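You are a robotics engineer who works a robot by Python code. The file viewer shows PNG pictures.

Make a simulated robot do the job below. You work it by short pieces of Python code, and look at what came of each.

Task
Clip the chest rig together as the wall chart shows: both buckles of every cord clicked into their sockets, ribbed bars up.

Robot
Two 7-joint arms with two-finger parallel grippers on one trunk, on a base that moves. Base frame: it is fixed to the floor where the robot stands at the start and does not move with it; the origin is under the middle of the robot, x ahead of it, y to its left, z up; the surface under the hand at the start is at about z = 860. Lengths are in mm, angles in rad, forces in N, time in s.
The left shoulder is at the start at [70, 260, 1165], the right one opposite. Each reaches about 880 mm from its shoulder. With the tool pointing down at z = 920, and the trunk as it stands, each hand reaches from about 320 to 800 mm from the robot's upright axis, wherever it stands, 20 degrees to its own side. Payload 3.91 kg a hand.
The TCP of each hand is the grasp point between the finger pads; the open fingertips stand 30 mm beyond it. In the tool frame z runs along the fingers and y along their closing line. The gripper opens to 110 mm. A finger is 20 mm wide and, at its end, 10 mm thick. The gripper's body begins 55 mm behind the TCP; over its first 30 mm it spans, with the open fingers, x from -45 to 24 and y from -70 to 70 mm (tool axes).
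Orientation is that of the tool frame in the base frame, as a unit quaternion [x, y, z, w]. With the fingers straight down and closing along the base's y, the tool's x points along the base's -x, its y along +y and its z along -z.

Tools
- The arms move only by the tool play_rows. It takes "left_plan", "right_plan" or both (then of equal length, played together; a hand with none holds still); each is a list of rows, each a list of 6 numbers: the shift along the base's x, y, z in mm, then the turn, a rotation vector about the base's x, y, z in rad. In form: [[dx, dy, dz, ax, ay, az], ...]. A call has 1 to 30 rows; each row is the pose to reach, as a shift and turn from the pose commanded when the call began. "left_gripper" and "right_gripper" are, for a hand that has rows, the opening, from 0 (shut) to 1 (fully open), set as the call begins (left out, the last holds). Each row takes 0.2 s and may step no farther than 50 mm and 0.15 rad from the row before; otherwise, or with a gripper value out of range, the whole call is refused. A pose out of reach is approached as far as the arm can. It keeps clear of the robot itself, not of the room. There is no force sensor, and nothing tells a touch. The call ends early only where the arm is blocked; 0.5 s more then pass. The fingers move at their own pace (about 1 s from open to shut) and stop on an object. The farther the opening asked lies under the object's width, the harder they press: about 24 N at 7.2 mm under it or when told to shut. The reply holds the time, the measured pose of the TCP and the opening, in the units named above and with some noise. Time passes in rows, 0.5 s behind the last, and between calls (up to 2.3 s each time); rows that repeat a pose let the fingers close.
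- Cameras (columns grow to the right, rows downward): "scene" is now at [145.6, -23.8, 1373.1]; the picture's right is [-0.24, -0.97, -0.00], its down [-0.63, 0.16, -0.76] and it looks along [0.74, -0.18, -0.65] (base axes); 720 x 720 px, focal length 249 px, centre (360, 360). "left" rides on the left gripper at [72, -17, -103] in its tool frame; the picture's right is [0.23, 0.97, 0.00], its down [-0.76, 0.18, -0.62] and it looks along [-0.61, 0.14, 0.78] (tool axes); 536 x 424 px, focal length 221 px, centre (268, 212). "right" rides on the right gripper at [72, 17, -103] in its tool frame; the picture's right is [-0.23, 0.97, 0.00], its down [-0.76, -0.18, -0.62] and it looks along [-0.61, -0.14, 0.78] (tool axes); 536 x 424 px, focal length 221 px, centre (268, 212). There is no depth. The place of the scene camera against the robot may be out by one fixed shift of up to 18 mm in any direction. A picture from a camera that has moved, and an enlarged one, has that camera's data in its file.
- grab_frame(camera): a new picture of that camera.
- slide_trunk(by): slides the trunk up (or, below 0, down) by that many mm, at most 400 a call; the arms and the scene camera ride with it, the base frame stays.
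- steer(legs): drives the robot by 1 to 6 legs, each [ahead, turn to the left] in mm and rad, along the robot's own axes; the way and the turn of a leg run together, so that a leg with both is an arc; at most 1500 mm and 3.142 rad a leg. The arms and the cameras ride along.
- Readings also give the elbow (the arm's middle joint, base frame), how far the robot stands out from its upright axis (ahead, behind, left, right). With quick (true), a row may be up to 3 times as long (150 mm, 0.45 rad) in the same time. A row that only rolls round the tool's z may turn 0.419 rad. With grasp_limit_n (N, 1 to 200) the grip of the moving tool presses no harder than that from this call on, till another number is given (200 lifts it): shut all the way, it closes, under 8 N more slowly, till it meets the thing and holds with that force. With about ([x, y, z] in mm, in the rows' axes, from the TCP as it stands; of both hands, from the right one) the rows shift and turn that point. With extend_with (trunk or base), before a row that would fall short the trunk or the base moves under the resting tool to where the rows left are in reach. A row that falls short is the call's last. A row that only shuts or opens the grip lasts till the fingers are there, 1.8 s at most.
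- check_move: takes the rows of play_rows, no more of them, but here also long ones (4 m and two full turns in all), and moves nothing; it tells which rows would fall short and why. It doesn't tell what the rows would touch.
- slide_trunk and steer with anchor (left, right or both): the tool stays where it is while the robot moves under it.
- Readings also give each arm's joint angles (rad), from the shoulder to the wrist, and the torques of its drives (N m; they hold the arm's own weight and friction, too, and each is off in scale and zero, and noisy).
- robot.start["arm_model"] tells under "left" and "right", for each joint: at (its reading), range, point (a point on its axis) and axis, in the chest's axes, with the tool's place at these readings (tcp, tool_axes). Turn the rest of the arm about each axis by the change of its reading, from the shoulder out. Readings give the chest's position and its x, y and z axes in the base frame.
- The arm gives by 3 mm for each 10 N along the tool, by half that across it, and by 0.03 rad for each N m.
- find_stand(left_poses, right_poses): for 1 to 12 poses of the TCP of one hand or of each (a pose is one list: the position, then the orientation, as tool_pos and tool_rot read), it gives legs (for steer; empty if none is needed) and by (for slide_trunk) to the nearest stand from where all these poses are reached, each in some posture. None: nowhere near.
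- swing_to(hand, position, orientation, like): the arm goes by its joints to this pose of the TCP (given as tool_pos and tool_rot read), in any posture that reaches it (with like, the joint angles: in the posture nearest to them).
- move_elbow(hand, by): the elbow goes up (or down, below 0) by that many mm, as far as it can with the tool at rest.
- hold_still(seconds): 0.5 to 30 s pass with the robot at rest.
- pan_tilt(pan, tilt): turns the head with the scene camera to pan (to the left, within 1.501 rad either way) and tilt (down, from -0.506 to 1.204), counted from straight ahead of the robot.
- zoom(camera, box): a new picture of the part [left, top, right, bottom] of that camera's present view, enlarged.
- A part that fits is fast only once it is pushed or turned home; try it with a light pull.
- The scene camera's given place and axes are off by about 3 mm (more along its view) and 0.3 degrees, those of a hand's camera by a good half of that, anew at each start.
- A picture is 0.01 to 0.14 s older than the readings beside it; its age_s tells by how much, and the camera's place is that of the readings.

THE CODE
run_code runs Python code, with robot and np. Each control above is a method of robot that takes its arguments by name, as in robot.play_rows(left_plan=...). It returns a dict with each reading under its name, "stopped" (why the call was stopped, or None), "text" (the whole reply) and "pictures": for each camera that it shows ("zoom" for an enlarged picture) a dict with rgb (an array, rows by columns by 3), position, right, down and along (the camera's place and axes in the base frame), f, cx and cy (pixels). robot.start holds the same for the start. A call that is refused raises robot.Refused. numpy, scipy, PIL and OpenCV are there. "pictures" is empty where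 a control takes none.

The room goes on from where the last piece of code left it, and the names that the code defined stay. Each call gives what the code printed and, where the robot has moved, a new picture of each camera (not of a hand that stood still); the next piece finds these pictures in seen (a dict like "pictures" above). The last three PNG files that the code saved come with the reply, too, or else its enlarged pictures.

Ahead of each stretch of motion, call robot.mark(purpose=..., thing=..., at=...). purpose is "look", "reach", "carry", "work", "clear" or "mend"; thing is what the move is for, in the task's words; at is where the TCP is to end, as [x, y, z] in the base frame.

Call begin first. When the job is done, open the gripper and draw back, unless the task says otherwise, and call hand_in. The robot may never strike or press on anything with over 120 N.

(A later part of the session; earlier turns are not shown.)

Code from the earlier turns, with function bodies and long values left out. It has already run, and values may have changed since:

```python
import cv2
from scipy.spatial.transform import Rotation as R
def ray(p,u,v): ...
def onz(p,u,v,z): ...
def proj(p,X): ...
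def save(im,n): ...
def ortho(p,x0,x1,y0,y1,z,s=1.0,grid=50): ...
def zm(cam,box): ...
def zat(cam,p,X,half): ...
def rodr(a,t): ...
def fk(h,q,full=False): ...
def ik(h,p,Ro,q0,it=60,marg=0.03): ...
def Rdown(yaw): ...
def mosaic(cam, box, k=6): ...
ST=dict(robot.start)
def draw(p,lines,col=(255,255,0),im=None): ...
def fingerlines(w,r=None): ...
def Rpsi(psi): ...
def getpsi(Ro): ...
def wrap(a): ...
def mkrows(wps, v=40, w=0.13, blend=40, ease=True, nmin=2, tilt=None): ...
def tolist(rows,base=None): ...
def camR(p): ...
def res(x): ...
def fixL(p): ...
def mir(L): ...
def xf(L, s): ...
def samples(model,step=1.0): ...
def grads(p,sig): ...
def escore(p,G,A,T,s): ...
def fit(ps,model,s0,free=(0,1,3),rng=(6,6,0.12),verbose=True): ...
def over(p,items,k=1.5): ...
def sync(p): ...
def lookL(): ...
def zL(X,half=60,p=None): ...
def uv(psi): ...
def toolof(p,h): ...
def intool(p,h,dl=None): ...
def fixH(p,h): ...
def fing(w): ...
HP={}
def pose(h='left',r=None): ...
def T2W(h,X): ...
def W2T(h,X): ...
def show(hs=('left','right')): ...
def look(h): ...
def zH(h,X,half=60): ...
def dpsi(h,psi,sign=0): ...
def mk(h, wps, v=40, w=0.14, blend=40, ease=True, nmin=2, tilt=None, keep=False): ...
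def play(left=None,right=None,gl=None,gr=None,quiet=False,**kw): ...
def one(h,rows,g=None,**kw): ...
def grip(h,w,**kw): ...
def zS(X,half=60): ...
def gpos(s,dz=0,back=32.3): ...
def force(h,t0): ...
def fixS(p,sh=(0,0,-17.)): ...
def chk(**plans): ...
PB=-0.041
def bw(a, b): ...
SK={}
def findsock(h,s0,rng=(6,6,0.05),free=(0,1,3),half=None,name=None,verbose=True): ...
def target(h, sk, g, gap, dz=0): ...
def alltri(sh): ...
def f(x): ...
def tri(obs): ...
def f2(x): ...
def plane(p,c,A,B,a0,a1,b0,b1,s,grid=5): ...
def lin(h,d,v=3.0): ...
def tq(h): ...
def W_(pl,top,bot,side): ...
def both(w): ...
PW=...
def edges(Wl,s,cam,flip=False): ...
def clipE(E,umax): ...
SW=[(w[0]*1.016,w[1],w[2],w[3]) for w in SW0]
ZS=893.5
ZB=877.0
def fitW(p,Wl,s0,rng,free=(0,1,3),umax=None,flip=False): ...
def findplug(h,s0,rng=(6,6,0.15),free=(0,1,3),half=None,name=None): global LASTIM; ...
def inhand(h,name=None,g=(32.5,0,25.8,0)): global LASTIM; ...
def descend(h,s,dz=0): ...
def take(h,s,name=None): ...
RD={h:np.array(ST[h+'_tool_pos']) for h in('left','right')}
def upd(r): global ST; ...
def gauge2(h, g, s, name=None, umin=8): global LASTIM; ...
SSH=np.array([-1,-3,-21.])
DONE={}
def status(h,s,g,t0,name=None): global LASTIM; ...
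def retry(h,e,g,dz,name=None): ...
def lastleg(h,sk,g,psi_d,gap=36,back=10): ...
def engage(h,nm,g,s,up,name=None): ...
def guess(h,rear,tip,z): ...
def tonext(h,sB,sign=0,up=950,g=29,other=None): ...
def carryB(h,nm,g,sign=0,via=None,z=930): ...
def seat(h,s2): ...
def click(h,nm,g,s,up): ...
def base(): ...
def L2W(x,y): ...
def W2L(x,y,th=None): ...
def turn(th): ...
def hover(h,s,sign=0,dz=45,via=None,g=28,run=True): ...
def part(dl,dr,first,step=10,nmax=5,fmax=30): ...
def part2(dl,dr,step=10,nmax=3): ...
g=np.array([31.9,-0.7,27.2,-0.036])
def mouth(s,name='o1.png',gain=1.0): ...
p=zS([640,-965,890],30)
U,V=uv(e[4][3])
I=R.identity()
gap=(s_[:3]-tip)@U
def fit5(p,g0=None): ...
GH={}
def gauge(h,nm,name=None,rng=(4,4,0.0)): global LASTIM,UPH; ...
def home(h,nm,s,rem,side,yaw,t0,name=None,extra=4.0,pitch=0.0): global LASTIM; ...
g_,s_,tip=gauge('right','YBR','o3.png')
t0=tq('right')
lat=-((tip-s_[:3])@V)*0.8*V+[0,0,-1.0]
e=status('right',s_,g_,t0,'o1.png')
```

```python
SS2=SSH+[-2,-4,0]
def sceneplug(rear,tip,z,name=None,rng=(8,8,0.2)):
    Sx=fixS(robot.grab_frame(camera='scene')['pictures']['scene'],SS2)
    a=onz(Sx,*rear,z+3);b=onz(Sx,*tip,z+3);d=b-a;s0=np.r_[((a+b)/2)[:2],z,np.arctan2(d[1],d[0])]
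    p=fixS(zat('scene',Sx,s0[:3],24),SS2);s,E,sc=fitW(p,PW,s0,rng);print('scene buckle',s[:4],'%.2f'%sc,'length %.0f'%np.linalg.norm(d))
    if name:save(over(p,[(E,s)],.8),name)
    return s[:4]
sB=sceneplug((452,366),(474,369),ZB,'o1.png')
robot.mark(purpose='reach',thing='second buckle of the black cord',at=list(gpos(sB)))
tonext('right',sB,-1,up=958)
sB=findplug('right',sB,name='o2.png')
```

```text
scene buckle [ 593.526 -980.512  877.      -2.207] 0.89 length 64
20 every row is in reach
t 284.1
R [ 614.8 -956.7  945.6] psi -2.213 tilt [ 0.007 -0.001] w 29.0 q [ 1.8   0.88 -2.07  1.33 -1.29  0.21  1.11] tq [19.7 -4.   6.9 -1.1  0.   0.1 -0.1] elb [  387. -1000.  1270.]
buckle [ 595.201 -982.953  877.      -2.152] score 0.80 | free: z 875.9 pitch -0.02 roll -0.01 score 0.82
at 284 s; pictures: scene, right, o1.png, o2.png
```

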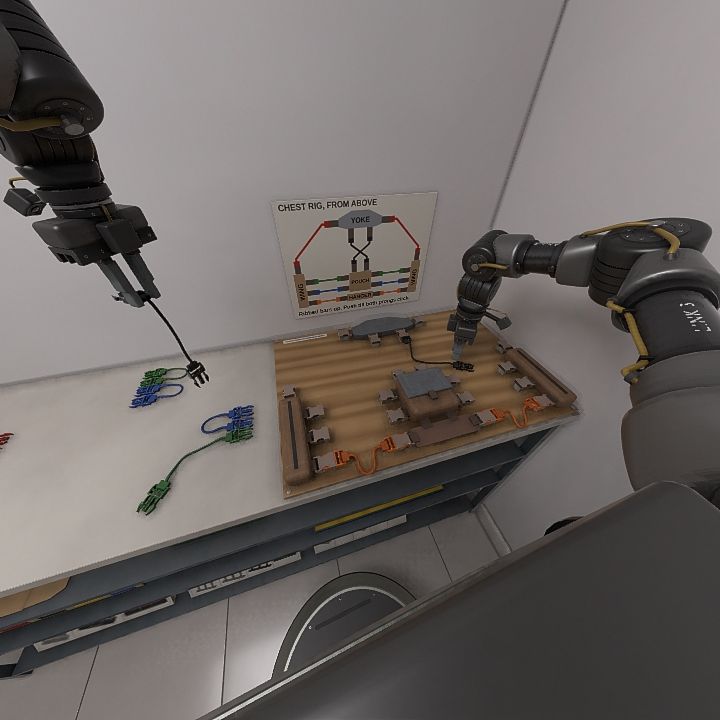

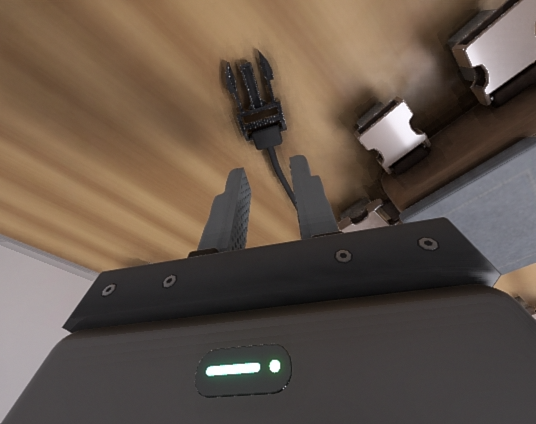

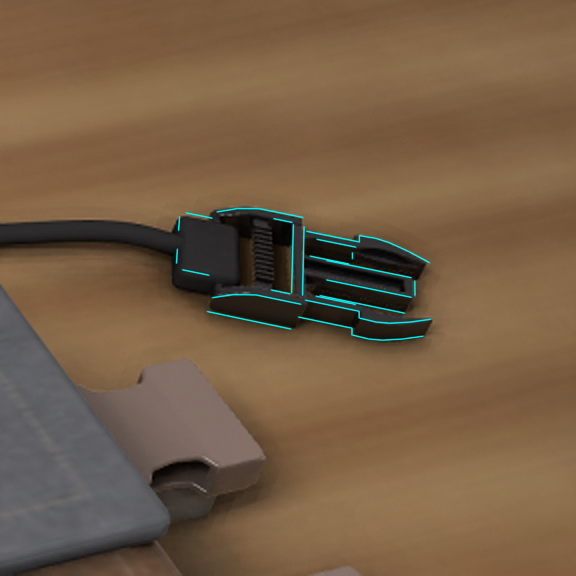

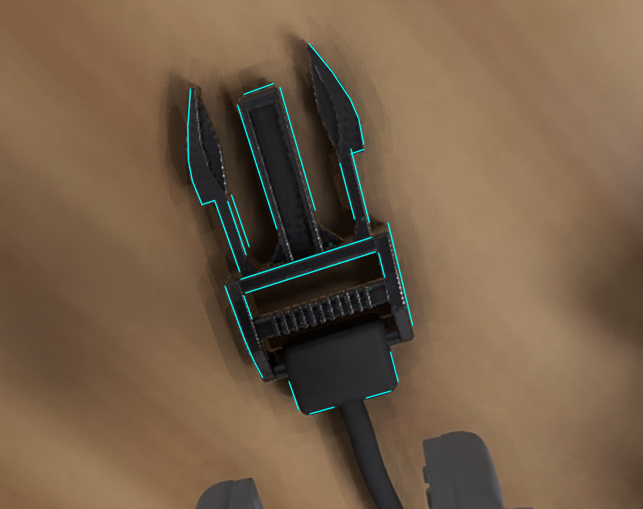

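```python
def seat(h,s2):
    G=gpos(s2,-0.4,32.0);p0=pose(h)[0];d=G-p0
    d[2]=np.clip(G[2]-(p0[2]+RD[h][2])/2,-1.5,0.3)*0.7
    one(h,[(d,R.identity())],quiet=True);grip(h,0,quiet=True)
    print('gripped w',ST[h+'_grip_width'])
def inhand(h,name=None,g=None):
    look(h);p=intool(zH(h,T2W(h,[36,0,25]),90),h)
    s,E,sc=fit5(p,g);GH[h]=s
    print(h,'in hand',s[:5],'score %.2f'%sc)
    global LASTIM;LASTIM=over(p,[(E,s)],1.2)
    if name: save(LASTIM,name)
    return s[:5]
def gtip(g):   # level buckle with the same tip height
    return np.r_[g[0],g[1],g[2]+31*g[4],g[3]]
gR=take('right',sB,'o1.png')
SK['PTL']=np.r_[631,-774,ZS,PB+np.pi];SK['PTR']=np.r_[628,-842,ZS,PB+np.pi]
robot.mark(purpose='carry',thing='second black buckle to the pouch\'s upper left socket',at=list(target('right',SK['PTL'],gR,38)[0]))
p0=pose('right')[0];d=dpsi('right',SK['PTL'][3]+gR[3],-1);LL=lastleg('right',SK['PTL'],gtip(gR),d,gap=38,back=8)
rr=mk('right',[[p0[0]+8,p0[1]+4,928,0.05*d,12],[695,-925,945,0.5*d],[712,-850,948,0.9*d],[LL[0][0],LL[0][1],940,d]]+LL[1:],v=24,blend=[12,30,30,10,4])
if chk(right=rr): play(right=rr)
g,s,tip=gauge('right','PTL','o2.png',rng=(6,6,0));up=gauge2('right',g,s,'o3.png')
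```

```text
at bottom, buckle in tool [36.236 -1.526 28.881] dpsi -0.011 z 905.81 score 0.83
gripped w 21.2
right in hand [32.795  0.232 29.719  0.012 -0.016] score 0.89
grip z 28.460000000000036
18 every row is in reach
t 290.8
R [ 705.7 -780.7  920.9] psi 3.112 tilt [ 0.002 -0.002] w 21.2 q [ 1.67  0.41 -2.04  0.99 -1.25  0.31  2.23] tq [25.  -0.9  5.8 -2.3 -0.1  0.2 -0.1] elb [ 480. -851. 1245.]
PTL: g [32.537 -0.022 29.826 -0.002  0.052] (0.98) | socket [ 627.4 -773.1] (0.56, yaw -0.005) z by size 893.0 | tip along -12.6 side 4.0 UP -3.4 yaw 0.012 | tcp z 921.6/920.9
   scene: socket score 0.59 shift [-2.6 -4.2], prongs up -2.4 (score 0.68, median 0.34)
at 291 s; pictures: scene, right, o1.png, o2.png, o3.png
```

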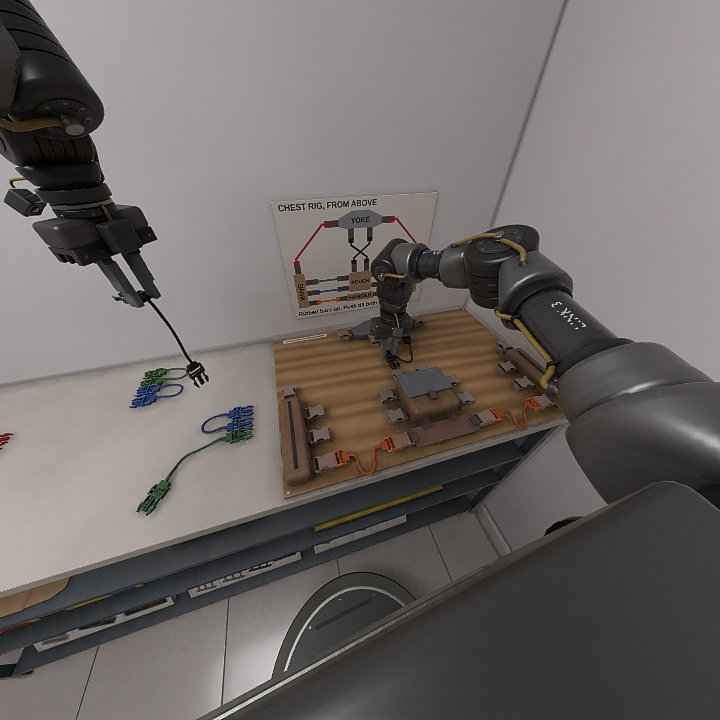

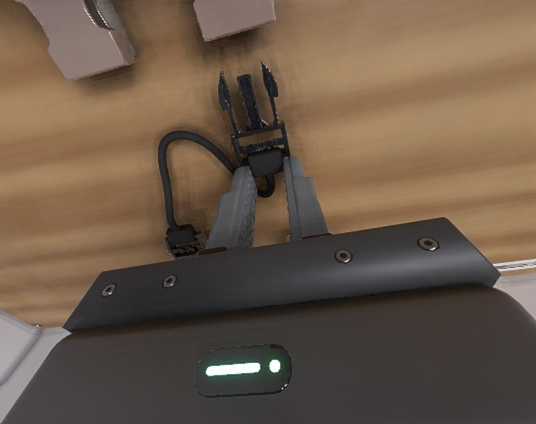

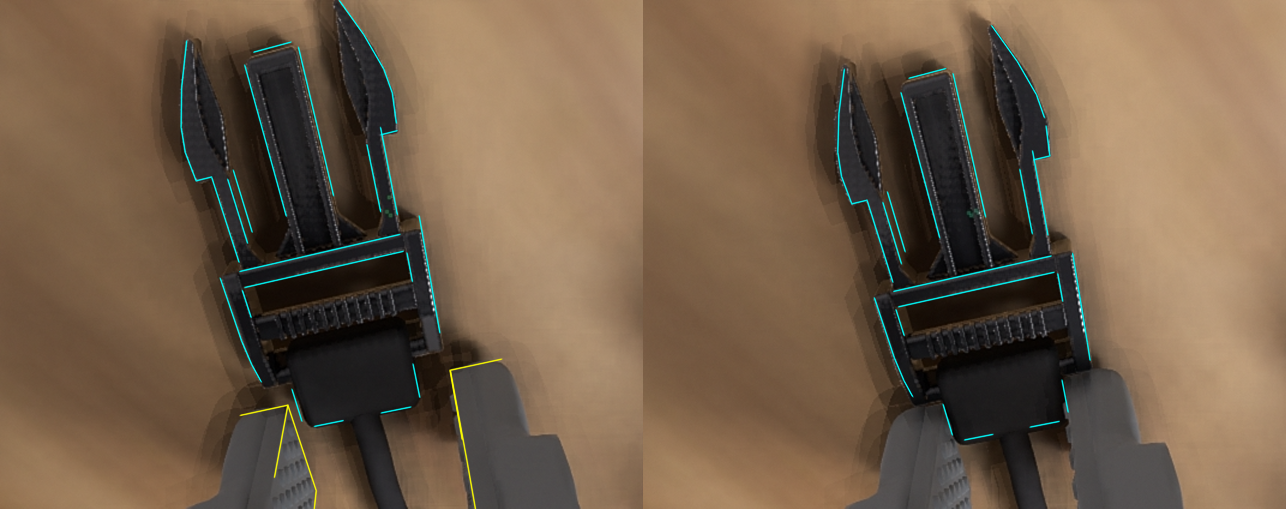

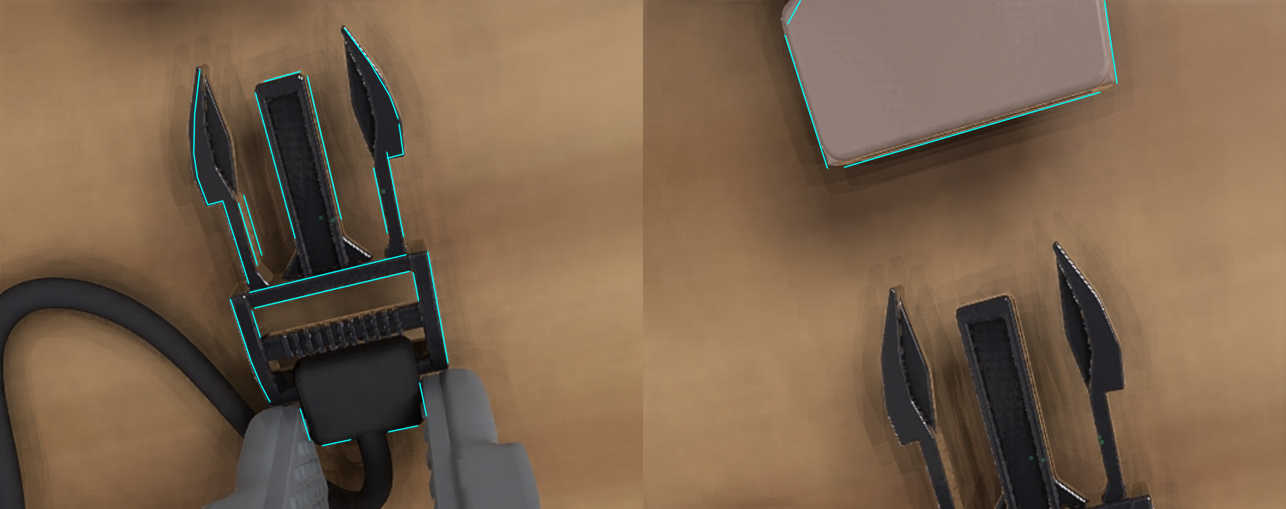

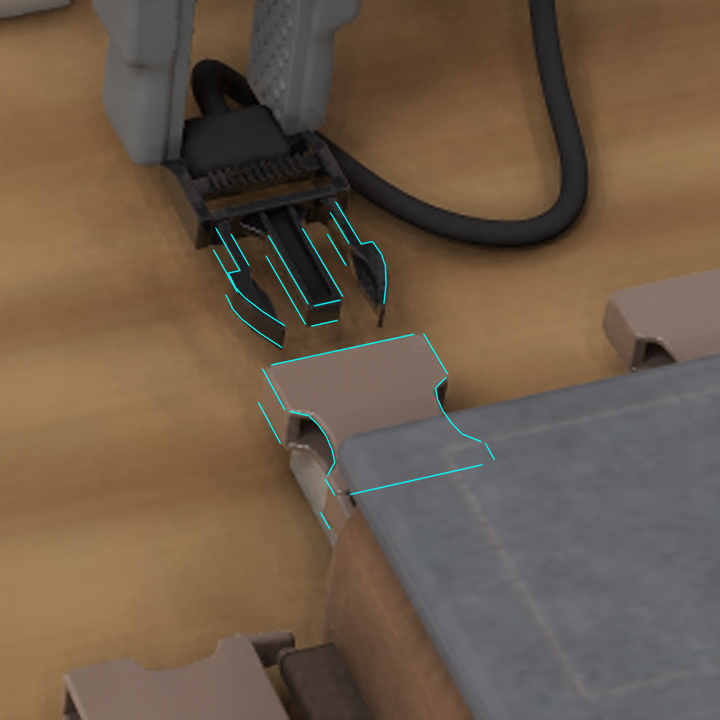

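```python
def nearer(h,nm,g,s,up,gap=34):
    U,V=uv(s[3]);P,psi=target(h,s,gtip(g),gap);d=P-pose(h)[0];d[2]=-up;Rz=R.from_euler('z',dpsi(h,psi));al=d@U;lat=d-al*U
    one(h,[(lat+al*a*U,Rz) for a in (0.25,0.65,1.0)],quiet=True)
    g,s,tip=gauge(h,nm,'o2.png');u2=gauge2(h,g,s,'o3.png');return g,s,u2
robot.mark(purpose='work',thing='click the black buckle into the pouch\'s upper left socket',at=list(target('right',s,g,0)[0]))
g,s,up=nearer('right','PTL',g,s,-3.0)
```

```text
PTL: g [32.591 -0.075 29.765 -0.002  0.055] (1.00) | socket [ 626.6 -774.5] (0.78, yaw -0.004) z by size 892.7 | tip along -2.8 side -0.3 UP 0.5 yaw -0.002 | tcp z 925.0/925.5
   scene: socket score 0.66 shift [-3.5 -5.6], prongs up 1.7 (score 0.72, median 0.36)
at 292 s; pictures: scene, right, o2.png, o3.png
```

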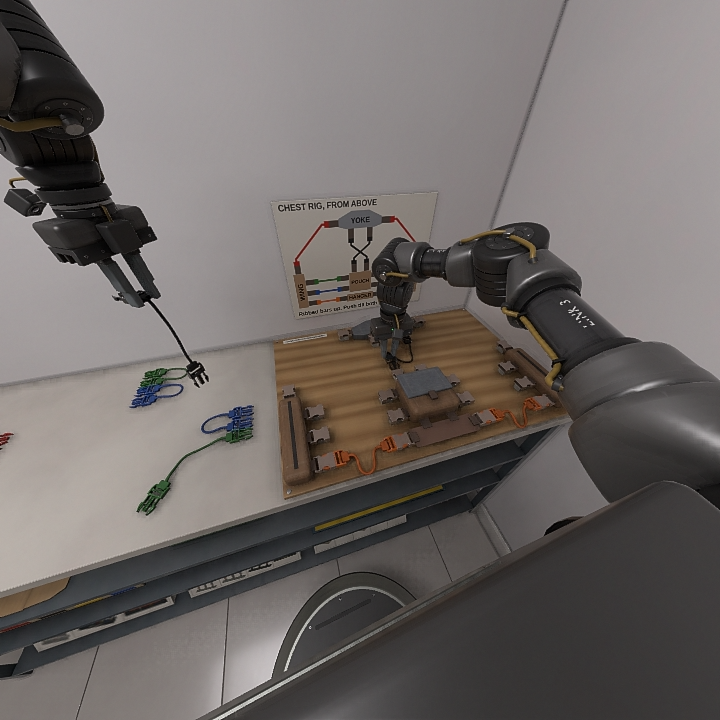

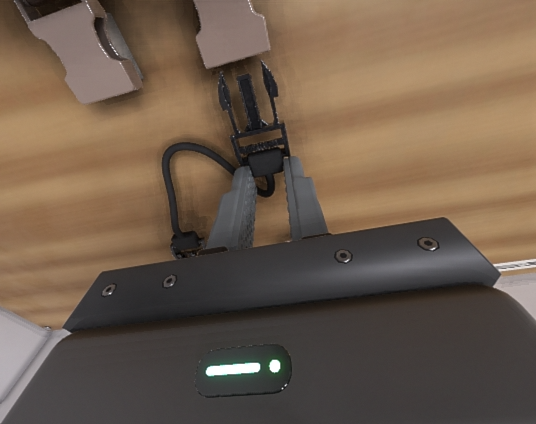

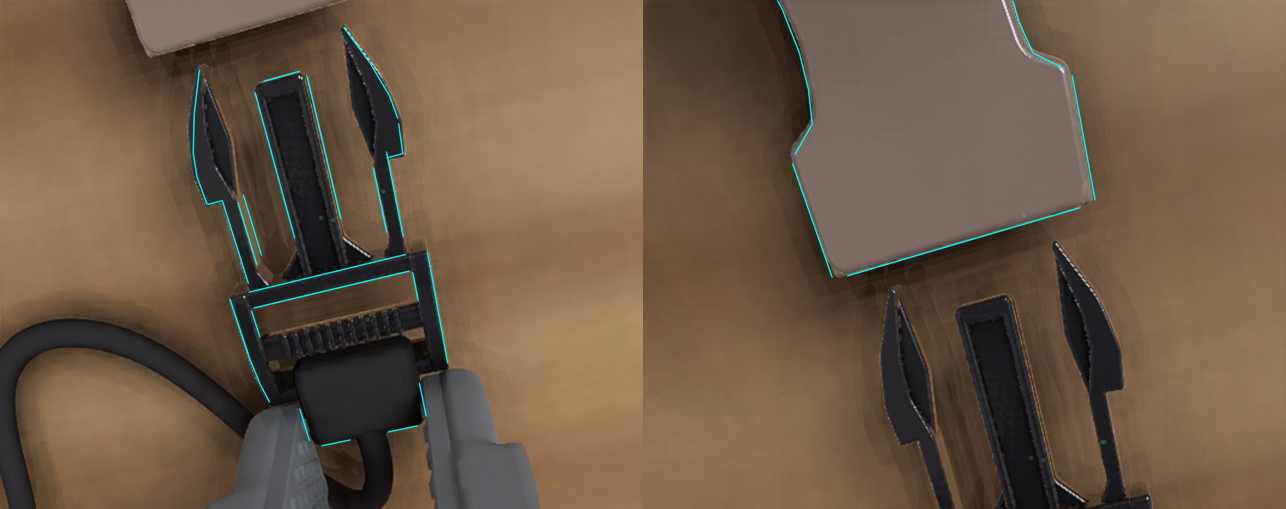

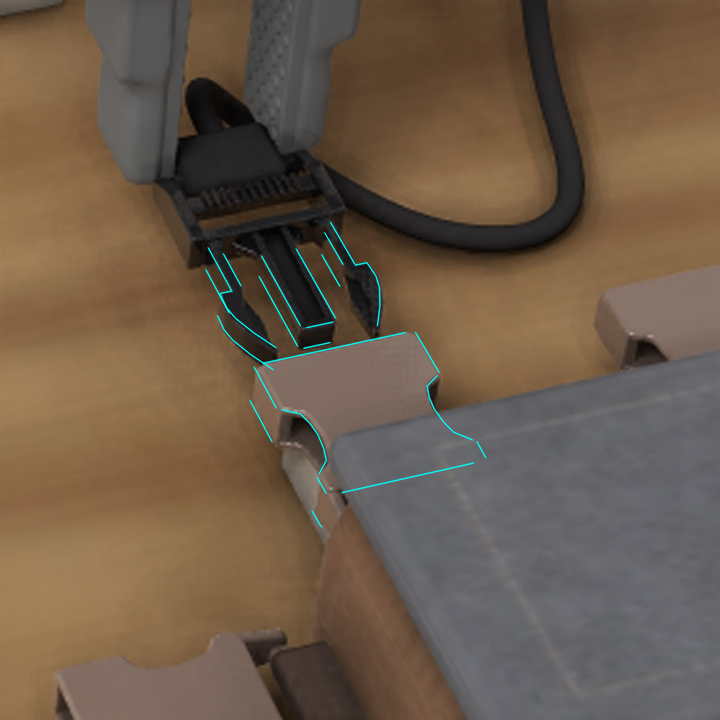

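```python
def engage(h,nm,g,s,up,name=None):
    U,V=uv(s[3]);P,psi=target(h,s,gtip(g),27.0);p0=pose(h)[0];d=P-p0;d[2]=-up;dp=dpsi(h,psi);Rz=R.from_euler('z',dp)
    al=d@U;lat=d-al*U;t0=tq(h)
    rows=[(lat+max(al-8.5,0)*U,Rz),(lat+max(al-6,0.5)*U,Rz),(lat+(al-3)*U,Rz),(d,Rz)]
    one(h,rows,quiet=True)
    return status(h,s,g,t0,name)
def finish(h,nm,e,g):
    a=LASTIM
    if e[0]<29.4:
        home(h,nm,e[4],*e[:4],pitch=0.7*g[4]);b=cv2.resize(LASTIM,None,fx=a.shape[0]/LASTIM.shape[0],fy=a.shape[0]/LASTIM.shape[0]);save(np.hstack([a,b]),'o1.png');return True
    print('BLOCKED');g_,s_,_=gauge(h,nm);gauge2(h,g_,s_);save(a,'o1.png');save(LASTIM,'o2.png');mouth(e[4],'o3.png');return False
def click(h,nm,g,s,up):
    robot.mark(purpose='work',thing='click the buckle into its socket',at=list(target(h,s,g,0)[0]))
    e=engage(h,nm,g,s,up);finish(h,nm,e,g);return e
def retry(h,nm,e,g,dz):
    U,V=uv(e[4][3]);I=R.identity();lat=-e[1]*V*0.7+[0,0,dz]
    robot.mark(purpose='mend',thing='buckle whose tips met the rim of the socket',at=list(target(h,e[4],g,0)[0]))
    one(h,[(-7*U,I),(-7.5*U+lat,I),(-6*U+lat,I),(-3*U+lat,I),(lat,I)],quiet=True)
    e=status(h,e[4],g,e[3]);finish(h,nm,e,g);return e
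e=click('right','PTL',g,s,0.8)
```

```text
left to go 27.0 side 0.8 yaw 0.002 force along -0.2 up -1.1 tcp z 923.8/925.5
   PTL: press 12.6 N, pull -3.9 N, came back 0.4 mm; tcp z 921.4
at 296 s; pictures: scene, right, o1.png
```

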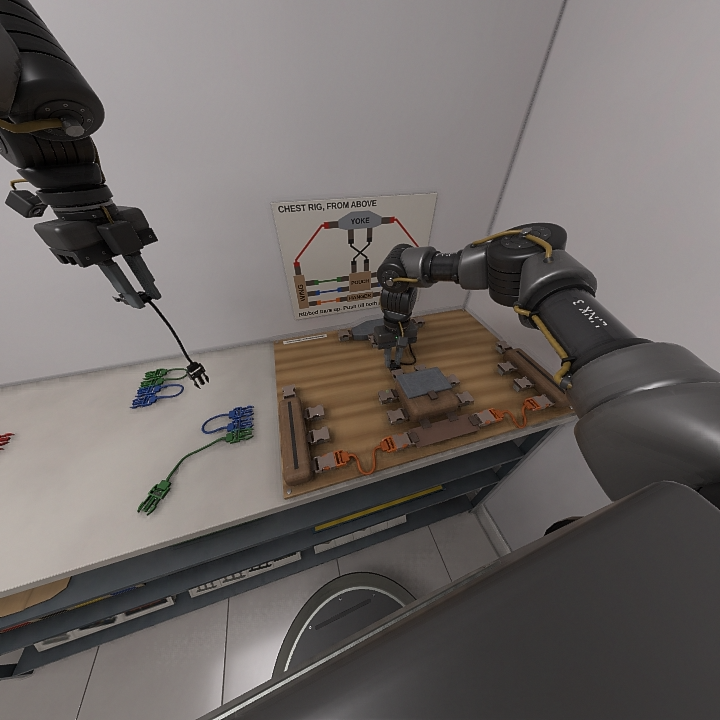

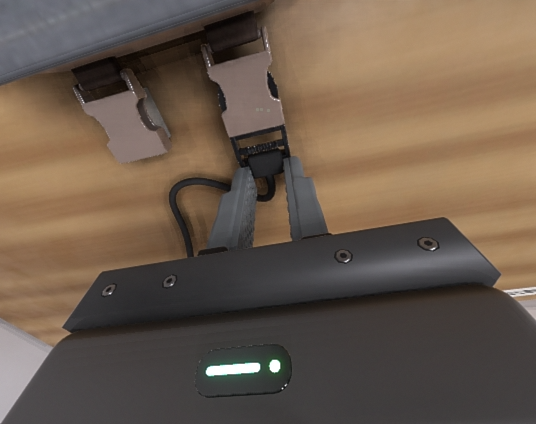

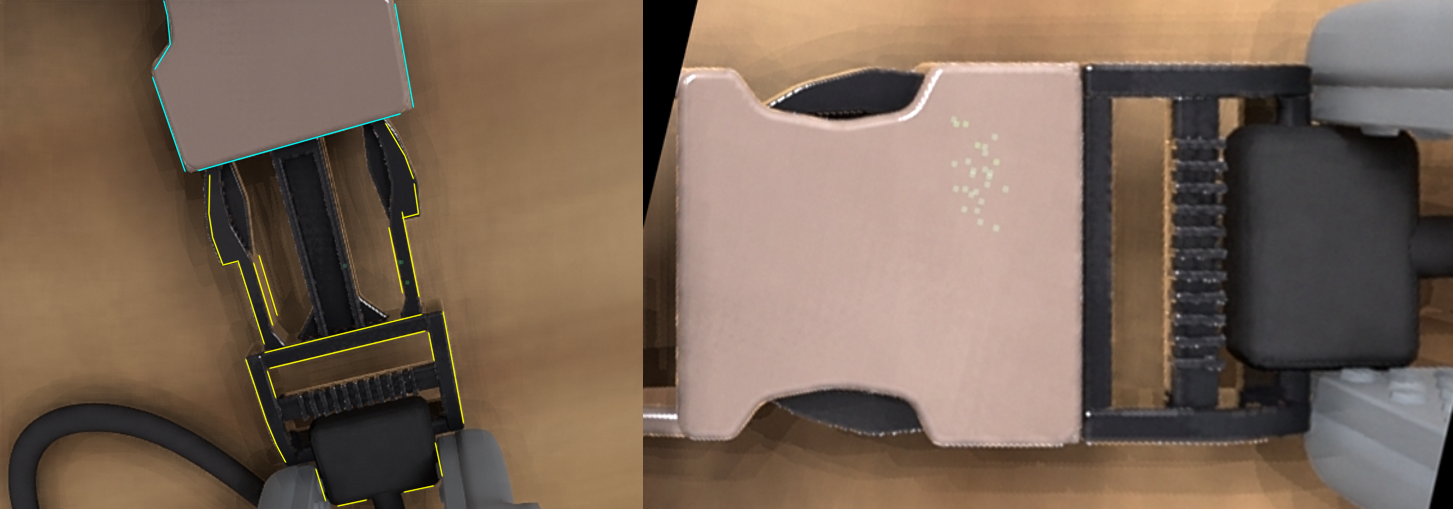

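```python
def findsock(h,nm,rng=(6,6,0),name=None,store=True):
    s0=SK[nm];c=s0[:3]+17*uv(s0[3])[0];d=(c-HP[h]['position'])@HP[h]['along']
    p=zH(h,c,max(45,221*45/d));s,E,sc=fitW(p,SW,s0,rng,(0,1));print(nm,s[:4],'%.2f'%sc)
    if store:SK[nm]=s[:4]
    global LASTIM;LASTIM=over(p,[(E,s)],1)
    if name:save(LASTIM,name)
findsock('right','PTR',name='o1.png')
SK['YBL']=np.r_[SK['YBR'][:2]+100*uv(PB)[1][:2],ZS,PB];print(SK['YBL'])
def leave(h,to,psi,sign=0,up=985,run=True,g=29):
    grip(h,g,quiet=True);look(h);p0,R0=pose(h);b=p0-3*R0[:,0]
    rows=mk(h,[[b[0],b[1],up,0,20],[*to,dpsi(h,psi,sign)]],blend=25,w=0.145)
    if not run:return rows
    assert chk(**{h:rows});one(h,rows)
w_=L2W(520,-200)
robot.mark(purpose='clear',thing='black cord, clicked in',at=[w_[0],w_[1],1040])
leave('right',[*w_,1040],-2.05+base()[1])
robot.mark(purpose='carry',thing='second black cord to the yoke\'s left lower socket',at=[690,-760,921])
turn(-0.85);show()
```

```text
PTR [ 624.208 -845.888  893.5      3.103] 0.85
[ 767.12  -764.606  893.5     -0.041]
13 every row is in reach
t 300.6
R [ 571.3 -661.8 1040.9] psi -2.026 tilt [-0.004  0.007] w 28.9 q [ 2.04  0.43 -2.05  1.82 -1.21  0.35  1.83] tq [20.3 -1.1  7.2 -1.5 -0.1  0.2 -0. ] elb [ 444. -857. 1373.]
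base (array([  46.9, -473.7]), np.float64(-0.8463878862479975)) None
L [ 583.2 -821.4 1222.9] psi 0.058 tilt [-0.001 -0.   ] w 21.1 q [ 2.31  0.02 -2.42  1.06 -1.29  1.02  0.18] tq [25.6  3.   1.  -8.3 -0.3 -0.3 -0.2] elb [ 474. -581. 1462.]
R [ 239.  -996.4 1040.7] psi -2.900 tilt [-0.006  0.006] w 28.9 q [ 2.04  0.43 -2.05  1.82 -1.21  0.35  1.83] tq [21.  -1.8  7.  -1.5 -0.2  0.1 -0. ] elb [   12. -1030.  1370.]
at 306 s; pictures: scene, right, left, o1.png
```

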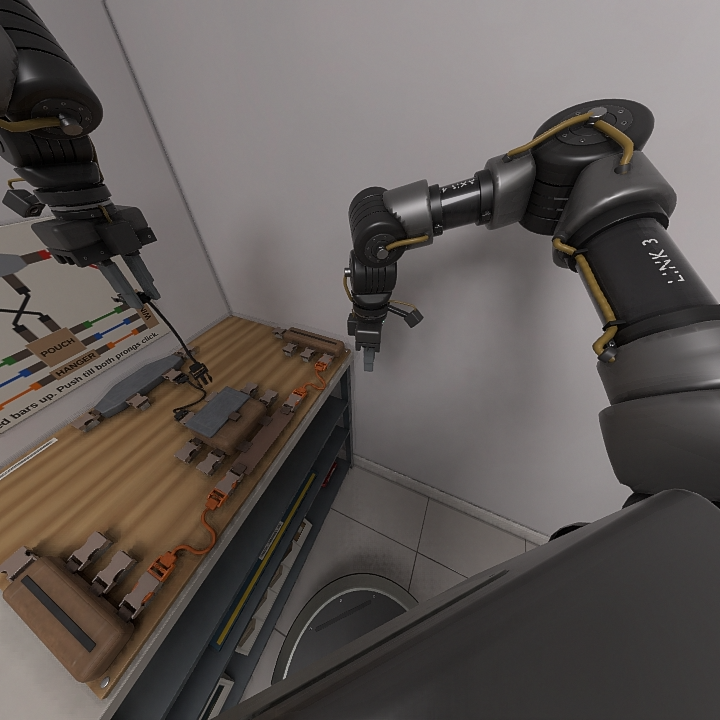

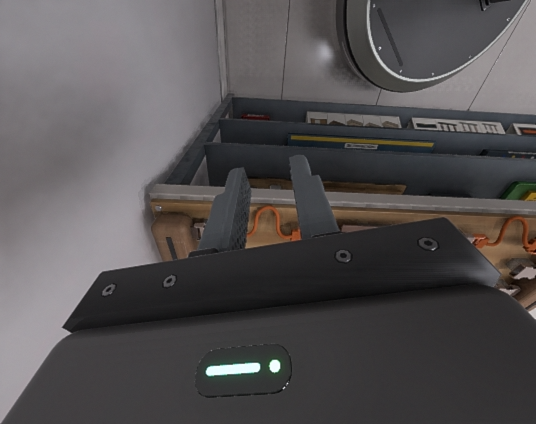

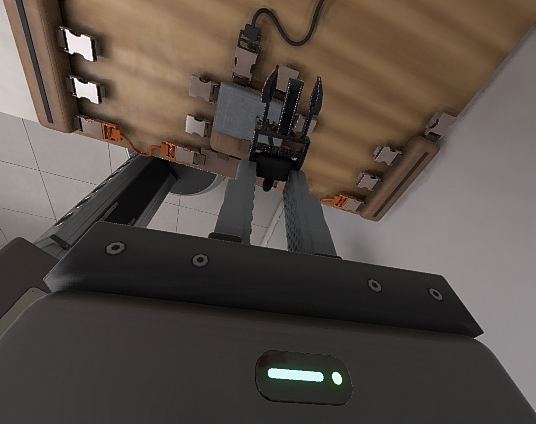

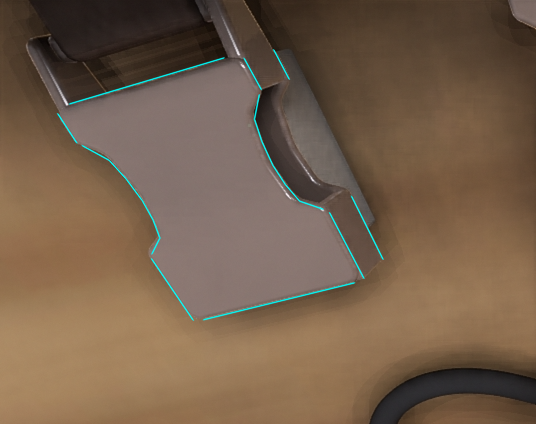

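```python
gL=inhand('left')
psi0=getpsi(pose('left')[1])
def hyp(h,poses):
    p0=pose(h)[0];ps=getpsi(pose(h)[1])
    L=[[float(a[0]-p0[0]),float(a[1]-p0[1]),float(a[2]-p0[2]),0.,0.,float(a[3]-ps)] for a in poses]
    print(robot.check_move(**{h+'_plan':L})['text'][:420])
hyp('left',[[620,-635,1130,-0.9],[660,-700,1050,-0.6],[685,-760,921,-0.04],[735,-763,921,-0.04],[735,-763,960,-0.04],[650,-670,905,2.3],[700,-760,950,2.8],[700,-849,921,3.10],[655,-847,921,3.10]])
hyp('left',[[680,-690,1130,-1.57],[690,-780,1050,-2.0],[700,-849,921,-3.18],[655,-847,921,-3.18],[655,-847,960,-3.18],[690,-740,905,1.57],[685,-760,921,-0.04],[735,-763,921,-0.04]])
save(ortho(HP['left'],560,800,-950,-600,880,2.5,50),'o1.png')
```

```text
left in hand [31.562  0.084 27.304 -0.014  0.01 ] score 1.08
left hand would fall short: row 8 (row 8: joint 3, 7 at its end (1 is at the shoulder); short by 7.0 mm and 0.017 rad; another posture of the arm reaches the last pose; with extend_with the robot looks for a place from which the rows are in reach)
left hand would fall short: row 3 (row 3: joint 3, 7 at its end (1 is at the shoulder); short by 13.0 mm and 0.105 rad; another posture of the arm reaches the last pose; with extend_with the robot looks for a place from which the rows are in reach)
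at 313 s; pictures: scene, o1.png
```

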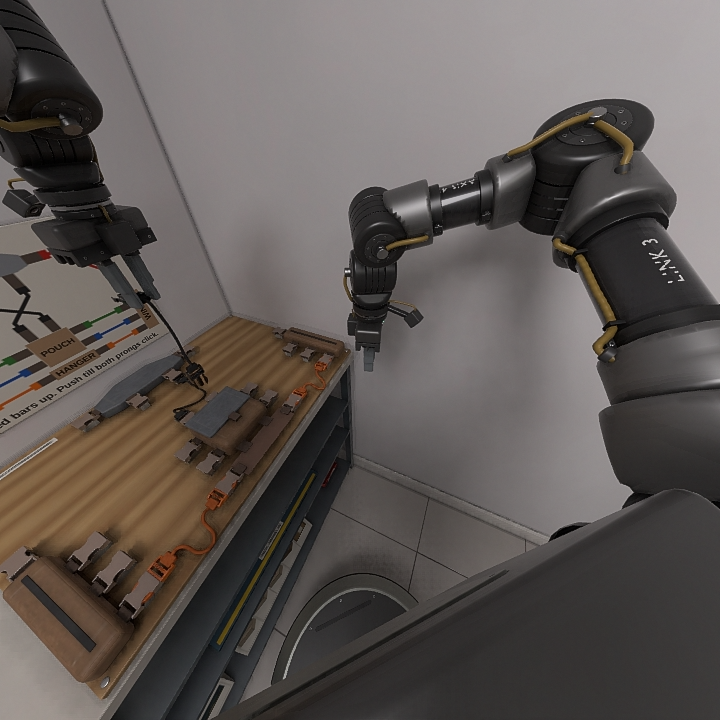

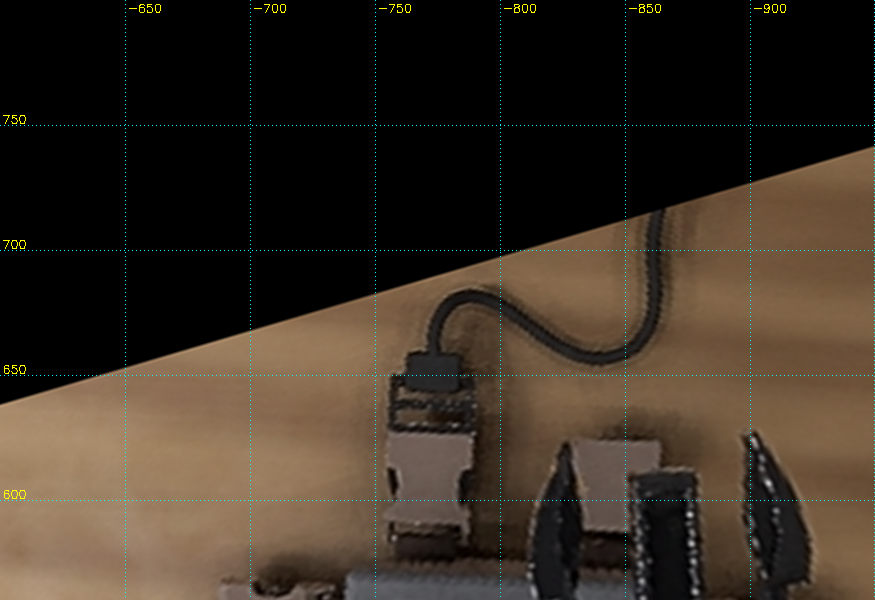

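```python
look('left')
rl=mk('left',[[602,-690,1190,dpsi('left',0.15)*.8],[605,-668,1135,dpsi('left',0.15)]],v=14,blend=50)
if chk(left=rl): play(rl)
def hang(X):
    Sx=fixS(robot.grab_frame(camera='scene')['pictures']['scene'],SS2)
    p=fixS(zat('scene',Sx,[X[0],X[1],940],50),SS2);im=p['rgb'].copy()
    for z in (860,880,900,920,940,960):
        u,v=proj(p,[X[0],X[1],z]).astype(int);cv2.circle(im,(u,v),3,(0,255,255),-1);cv2.putText(im,str(z),(u+20,v),0,.5,(0,255,255),1)
    return im
save(hang([592,-670]),'o1.png')
```

```text
16 every row is in reach
t 316.3
L [ 606.9 -668.7 1133.4] psi 0.150 tilt [ 0.    -0.002] w 21.1 q [ 2.33  0.56 -2.22  1.8  -1.24  0.56  0.55] tq [21.8 -2.7  4.5 -6.1 -0.2 -0.5 -0.1] elb [ 592. -422. 1439.]
at 318 s; pictures: scene, left, o1.png
```

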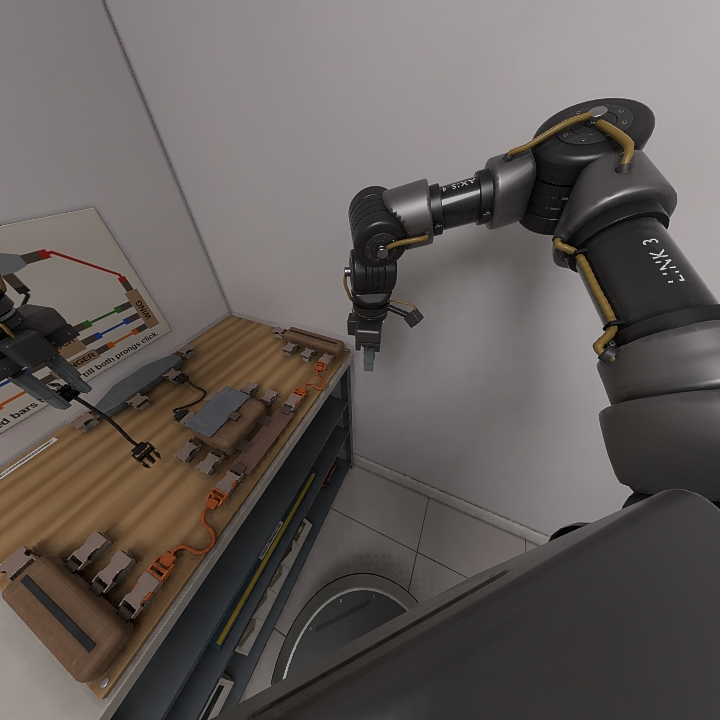

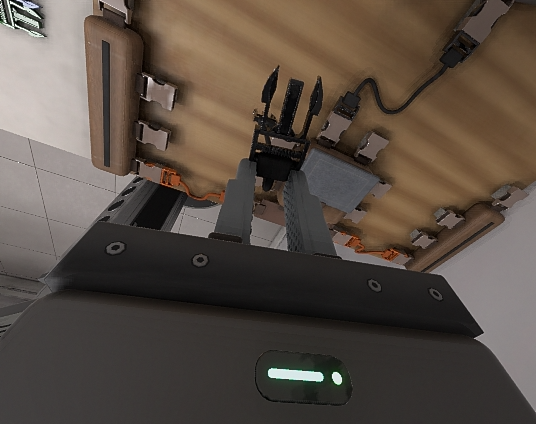

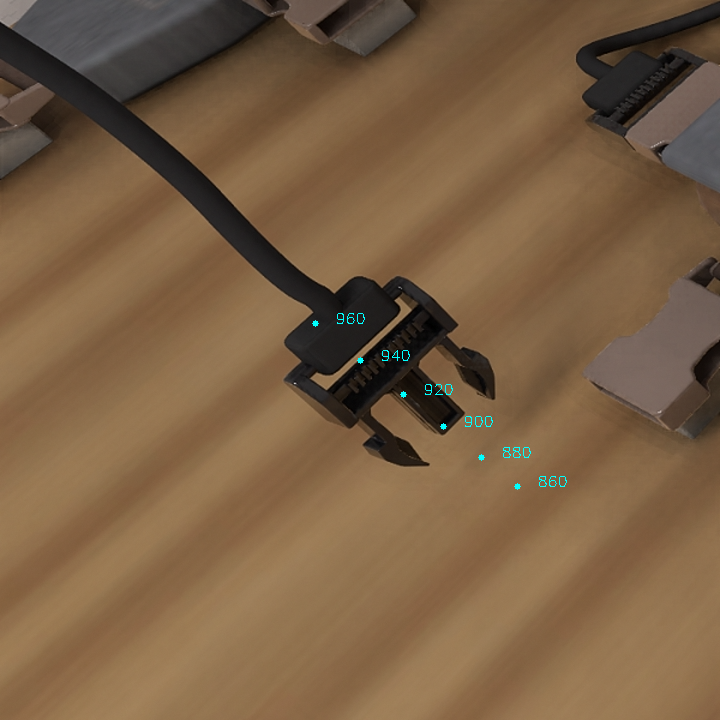

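```python
import inspect
show()
```

```text
L [ 606.9 -668.7 1133.4] psi 0.150 tilt [ 0.    -0.002] w 21.1 q [ 2.33  0.56 -2.22  1.8  -1.24  0.56  0.55] tq [21.8 -2.7  4.5 -6.1 -0.2 -0.5 -0.1] elb [ 592. -422. 1439.]
R [ 240.5 -997.5 1041.9] psi -2.897 tilt [-0.004  0.003] w 28.9 q [ 2.04  0.43 -2.05  1.82 -1.22  0.35  1.83] tq [20.5 -1.7  6.9 -1.9 -0.   0.1  0. ] elb [   12. -1029.  1369.]
at 318 s; pictures: none, as the robot has not moved
```

```python
Sx=robot.grab_frame(camera='scene')['pictures']['scene']
save(Sx['rgb'],'o1.png')
p=zS([640,-780,890],110)
save(p['rgb'],'o2.png')
save(hang([592,-670]),'o3.png')
print(SK)
print(gL, base())
```

```text
{'WL1': array([ 430.4  , -536.   ,  893.5  ,    1.532]), 'PL1': array([ 423.079, -673.72 ,  893.5  ,   -1.612]), 'WL2': array([ 495.143, -538.639,  893.5  ,    1.539]), 'PL2': array([ 488.701, -687.89 ,  893.5  ,   -1.605]), 'WL3': array([ 560.956, -541.119,  893.5  ,    1.532]), 'PL3': array([ 555.214, -690.447,  893.5  ,   -1.614]), 'WTL': array([ 668.541, -467.06 ,  893.5  ,    3.101]), 'PTL': array([ 627.107, -773.773,  893.5  ,    3.101]), 'YBL': array([ 767.12 , -764.606,  893.5  ,   -0.041]), 'YSL': array([ 849.201, -659.555,  893.5  ,   -1.612]), 'WR1': array([  407.442, -1064.406,   893.5  ,    -1.612]), 'PR1': array([ 411.234, -928.037,  893.5  ,    1.525]), 'WR2': array([  471.471, -1066.76 ,   893.5  ,    -1.608]), 'PR2': array([ 477.969, -917.499,  893.5  ,    1.537]), 'WR3': array([  537.686, -1069.392,   893.5  ,    -1.612]), 'PR3': array([ 543.96 , -920.242,  893.5  ,    1.537]), 'WTR': array([  638.554, -1151.505,   893.5  ,     3.1  ]), 'PTR': array([ 624.208, -845.888,  893.5  ,    3.103]), 'YBR': array([ 763.022, -864.522,  893.5  ,   -0.035]), 'YSR': array([ 836.085, -979.286,  893.5  ,    1.53 ])}
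[31.562  0.084 27.304 -0.014  0.01 ] (array([  46.6, -474.4]), np.float64(-0.8459644048504151))
at 318 s; pictures: o1.png, o2.png, o3.png
```

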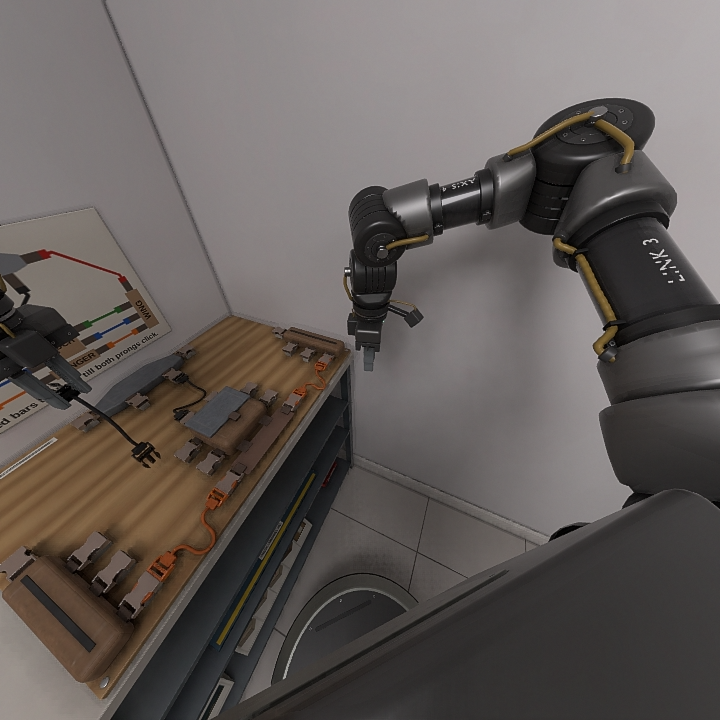

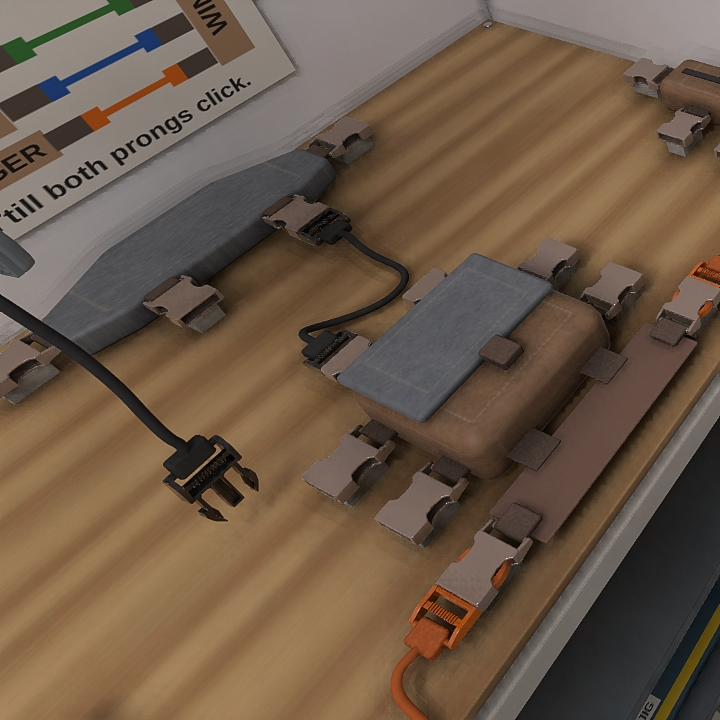

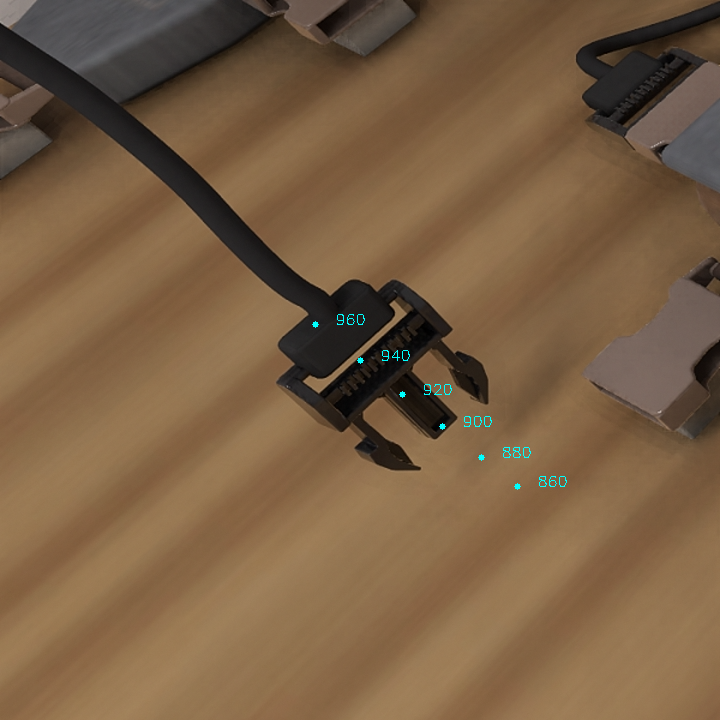

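```python
h='left';look(h);g=gtip(gL)
d=dpsi(h,SK['YBL'][3]+g[3]);print(d)
LL=lastleg(h,SK['YBL'],g,d);print(np.round(LL,1))
rows=mk(h,[[605,-668,1120,-0.02,10],[612,-666,1101,-0.04,4.5],[662,-662,1084,-0.1,14],[708,-665,1043,-0.15,18],[728,-688,968,d,22],[700,-742,945,d,20]]+LL,v=20,blend=[4,8,25,25,25,15,6,4])
if chk(left=rows):
    robot.mark(purpose='carry',thing='second black cord to the yoke, laying its free buckle down ribs up',at=list(target(h,SK['YBL'],g,36)[0]))
    one(h,rows)
    g_,s_,tip=gauge(h,'YBL','o1.png');u2=gauge2(h,g_,s_,'o2.png')
    save(zS([650,-700,885],70)['rgb'],'o3.png')
```

```text
-0.20573579120175411
[[ 689.6 -760.9  937.1   -0.2   12. ]
 [ 689.6 -760.9  921.1   -0.2    7. ]
 [ 699.6 -761.3  921.1   -0.2    4. ]]
28 every row is in reach
t 324.0
L [ 697.8 -759.5  920. ] psi -0.054 tilt [ 0.002 -0.   ] w 21.1 q [ 1.74  0.37 -2.2   1.1  -1.12  0.39 -0.01] tq [28.6 -0.3  3.2 -5.1 -0.3 -0.4 -0.1] elb [ 611. -544. 1267.]
YBL: g [31.671 -0.143 26.878 -0.004  0.001] (0.99) | socket [ 768.  -765.1] (0.70, yaw 0.004) z by size 894.1 | tip along -6.7 side 2.7 UP 0.6 yaw -0.007 | tcp z 921.9/920.0
   scene: socket score 0.37 shift [-6.6 -6.5], prongs up -1.9 (score 0.25, median 0.21)
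at 324 s; pictures: scene, left, o1.png, o2.png, o3.png
```

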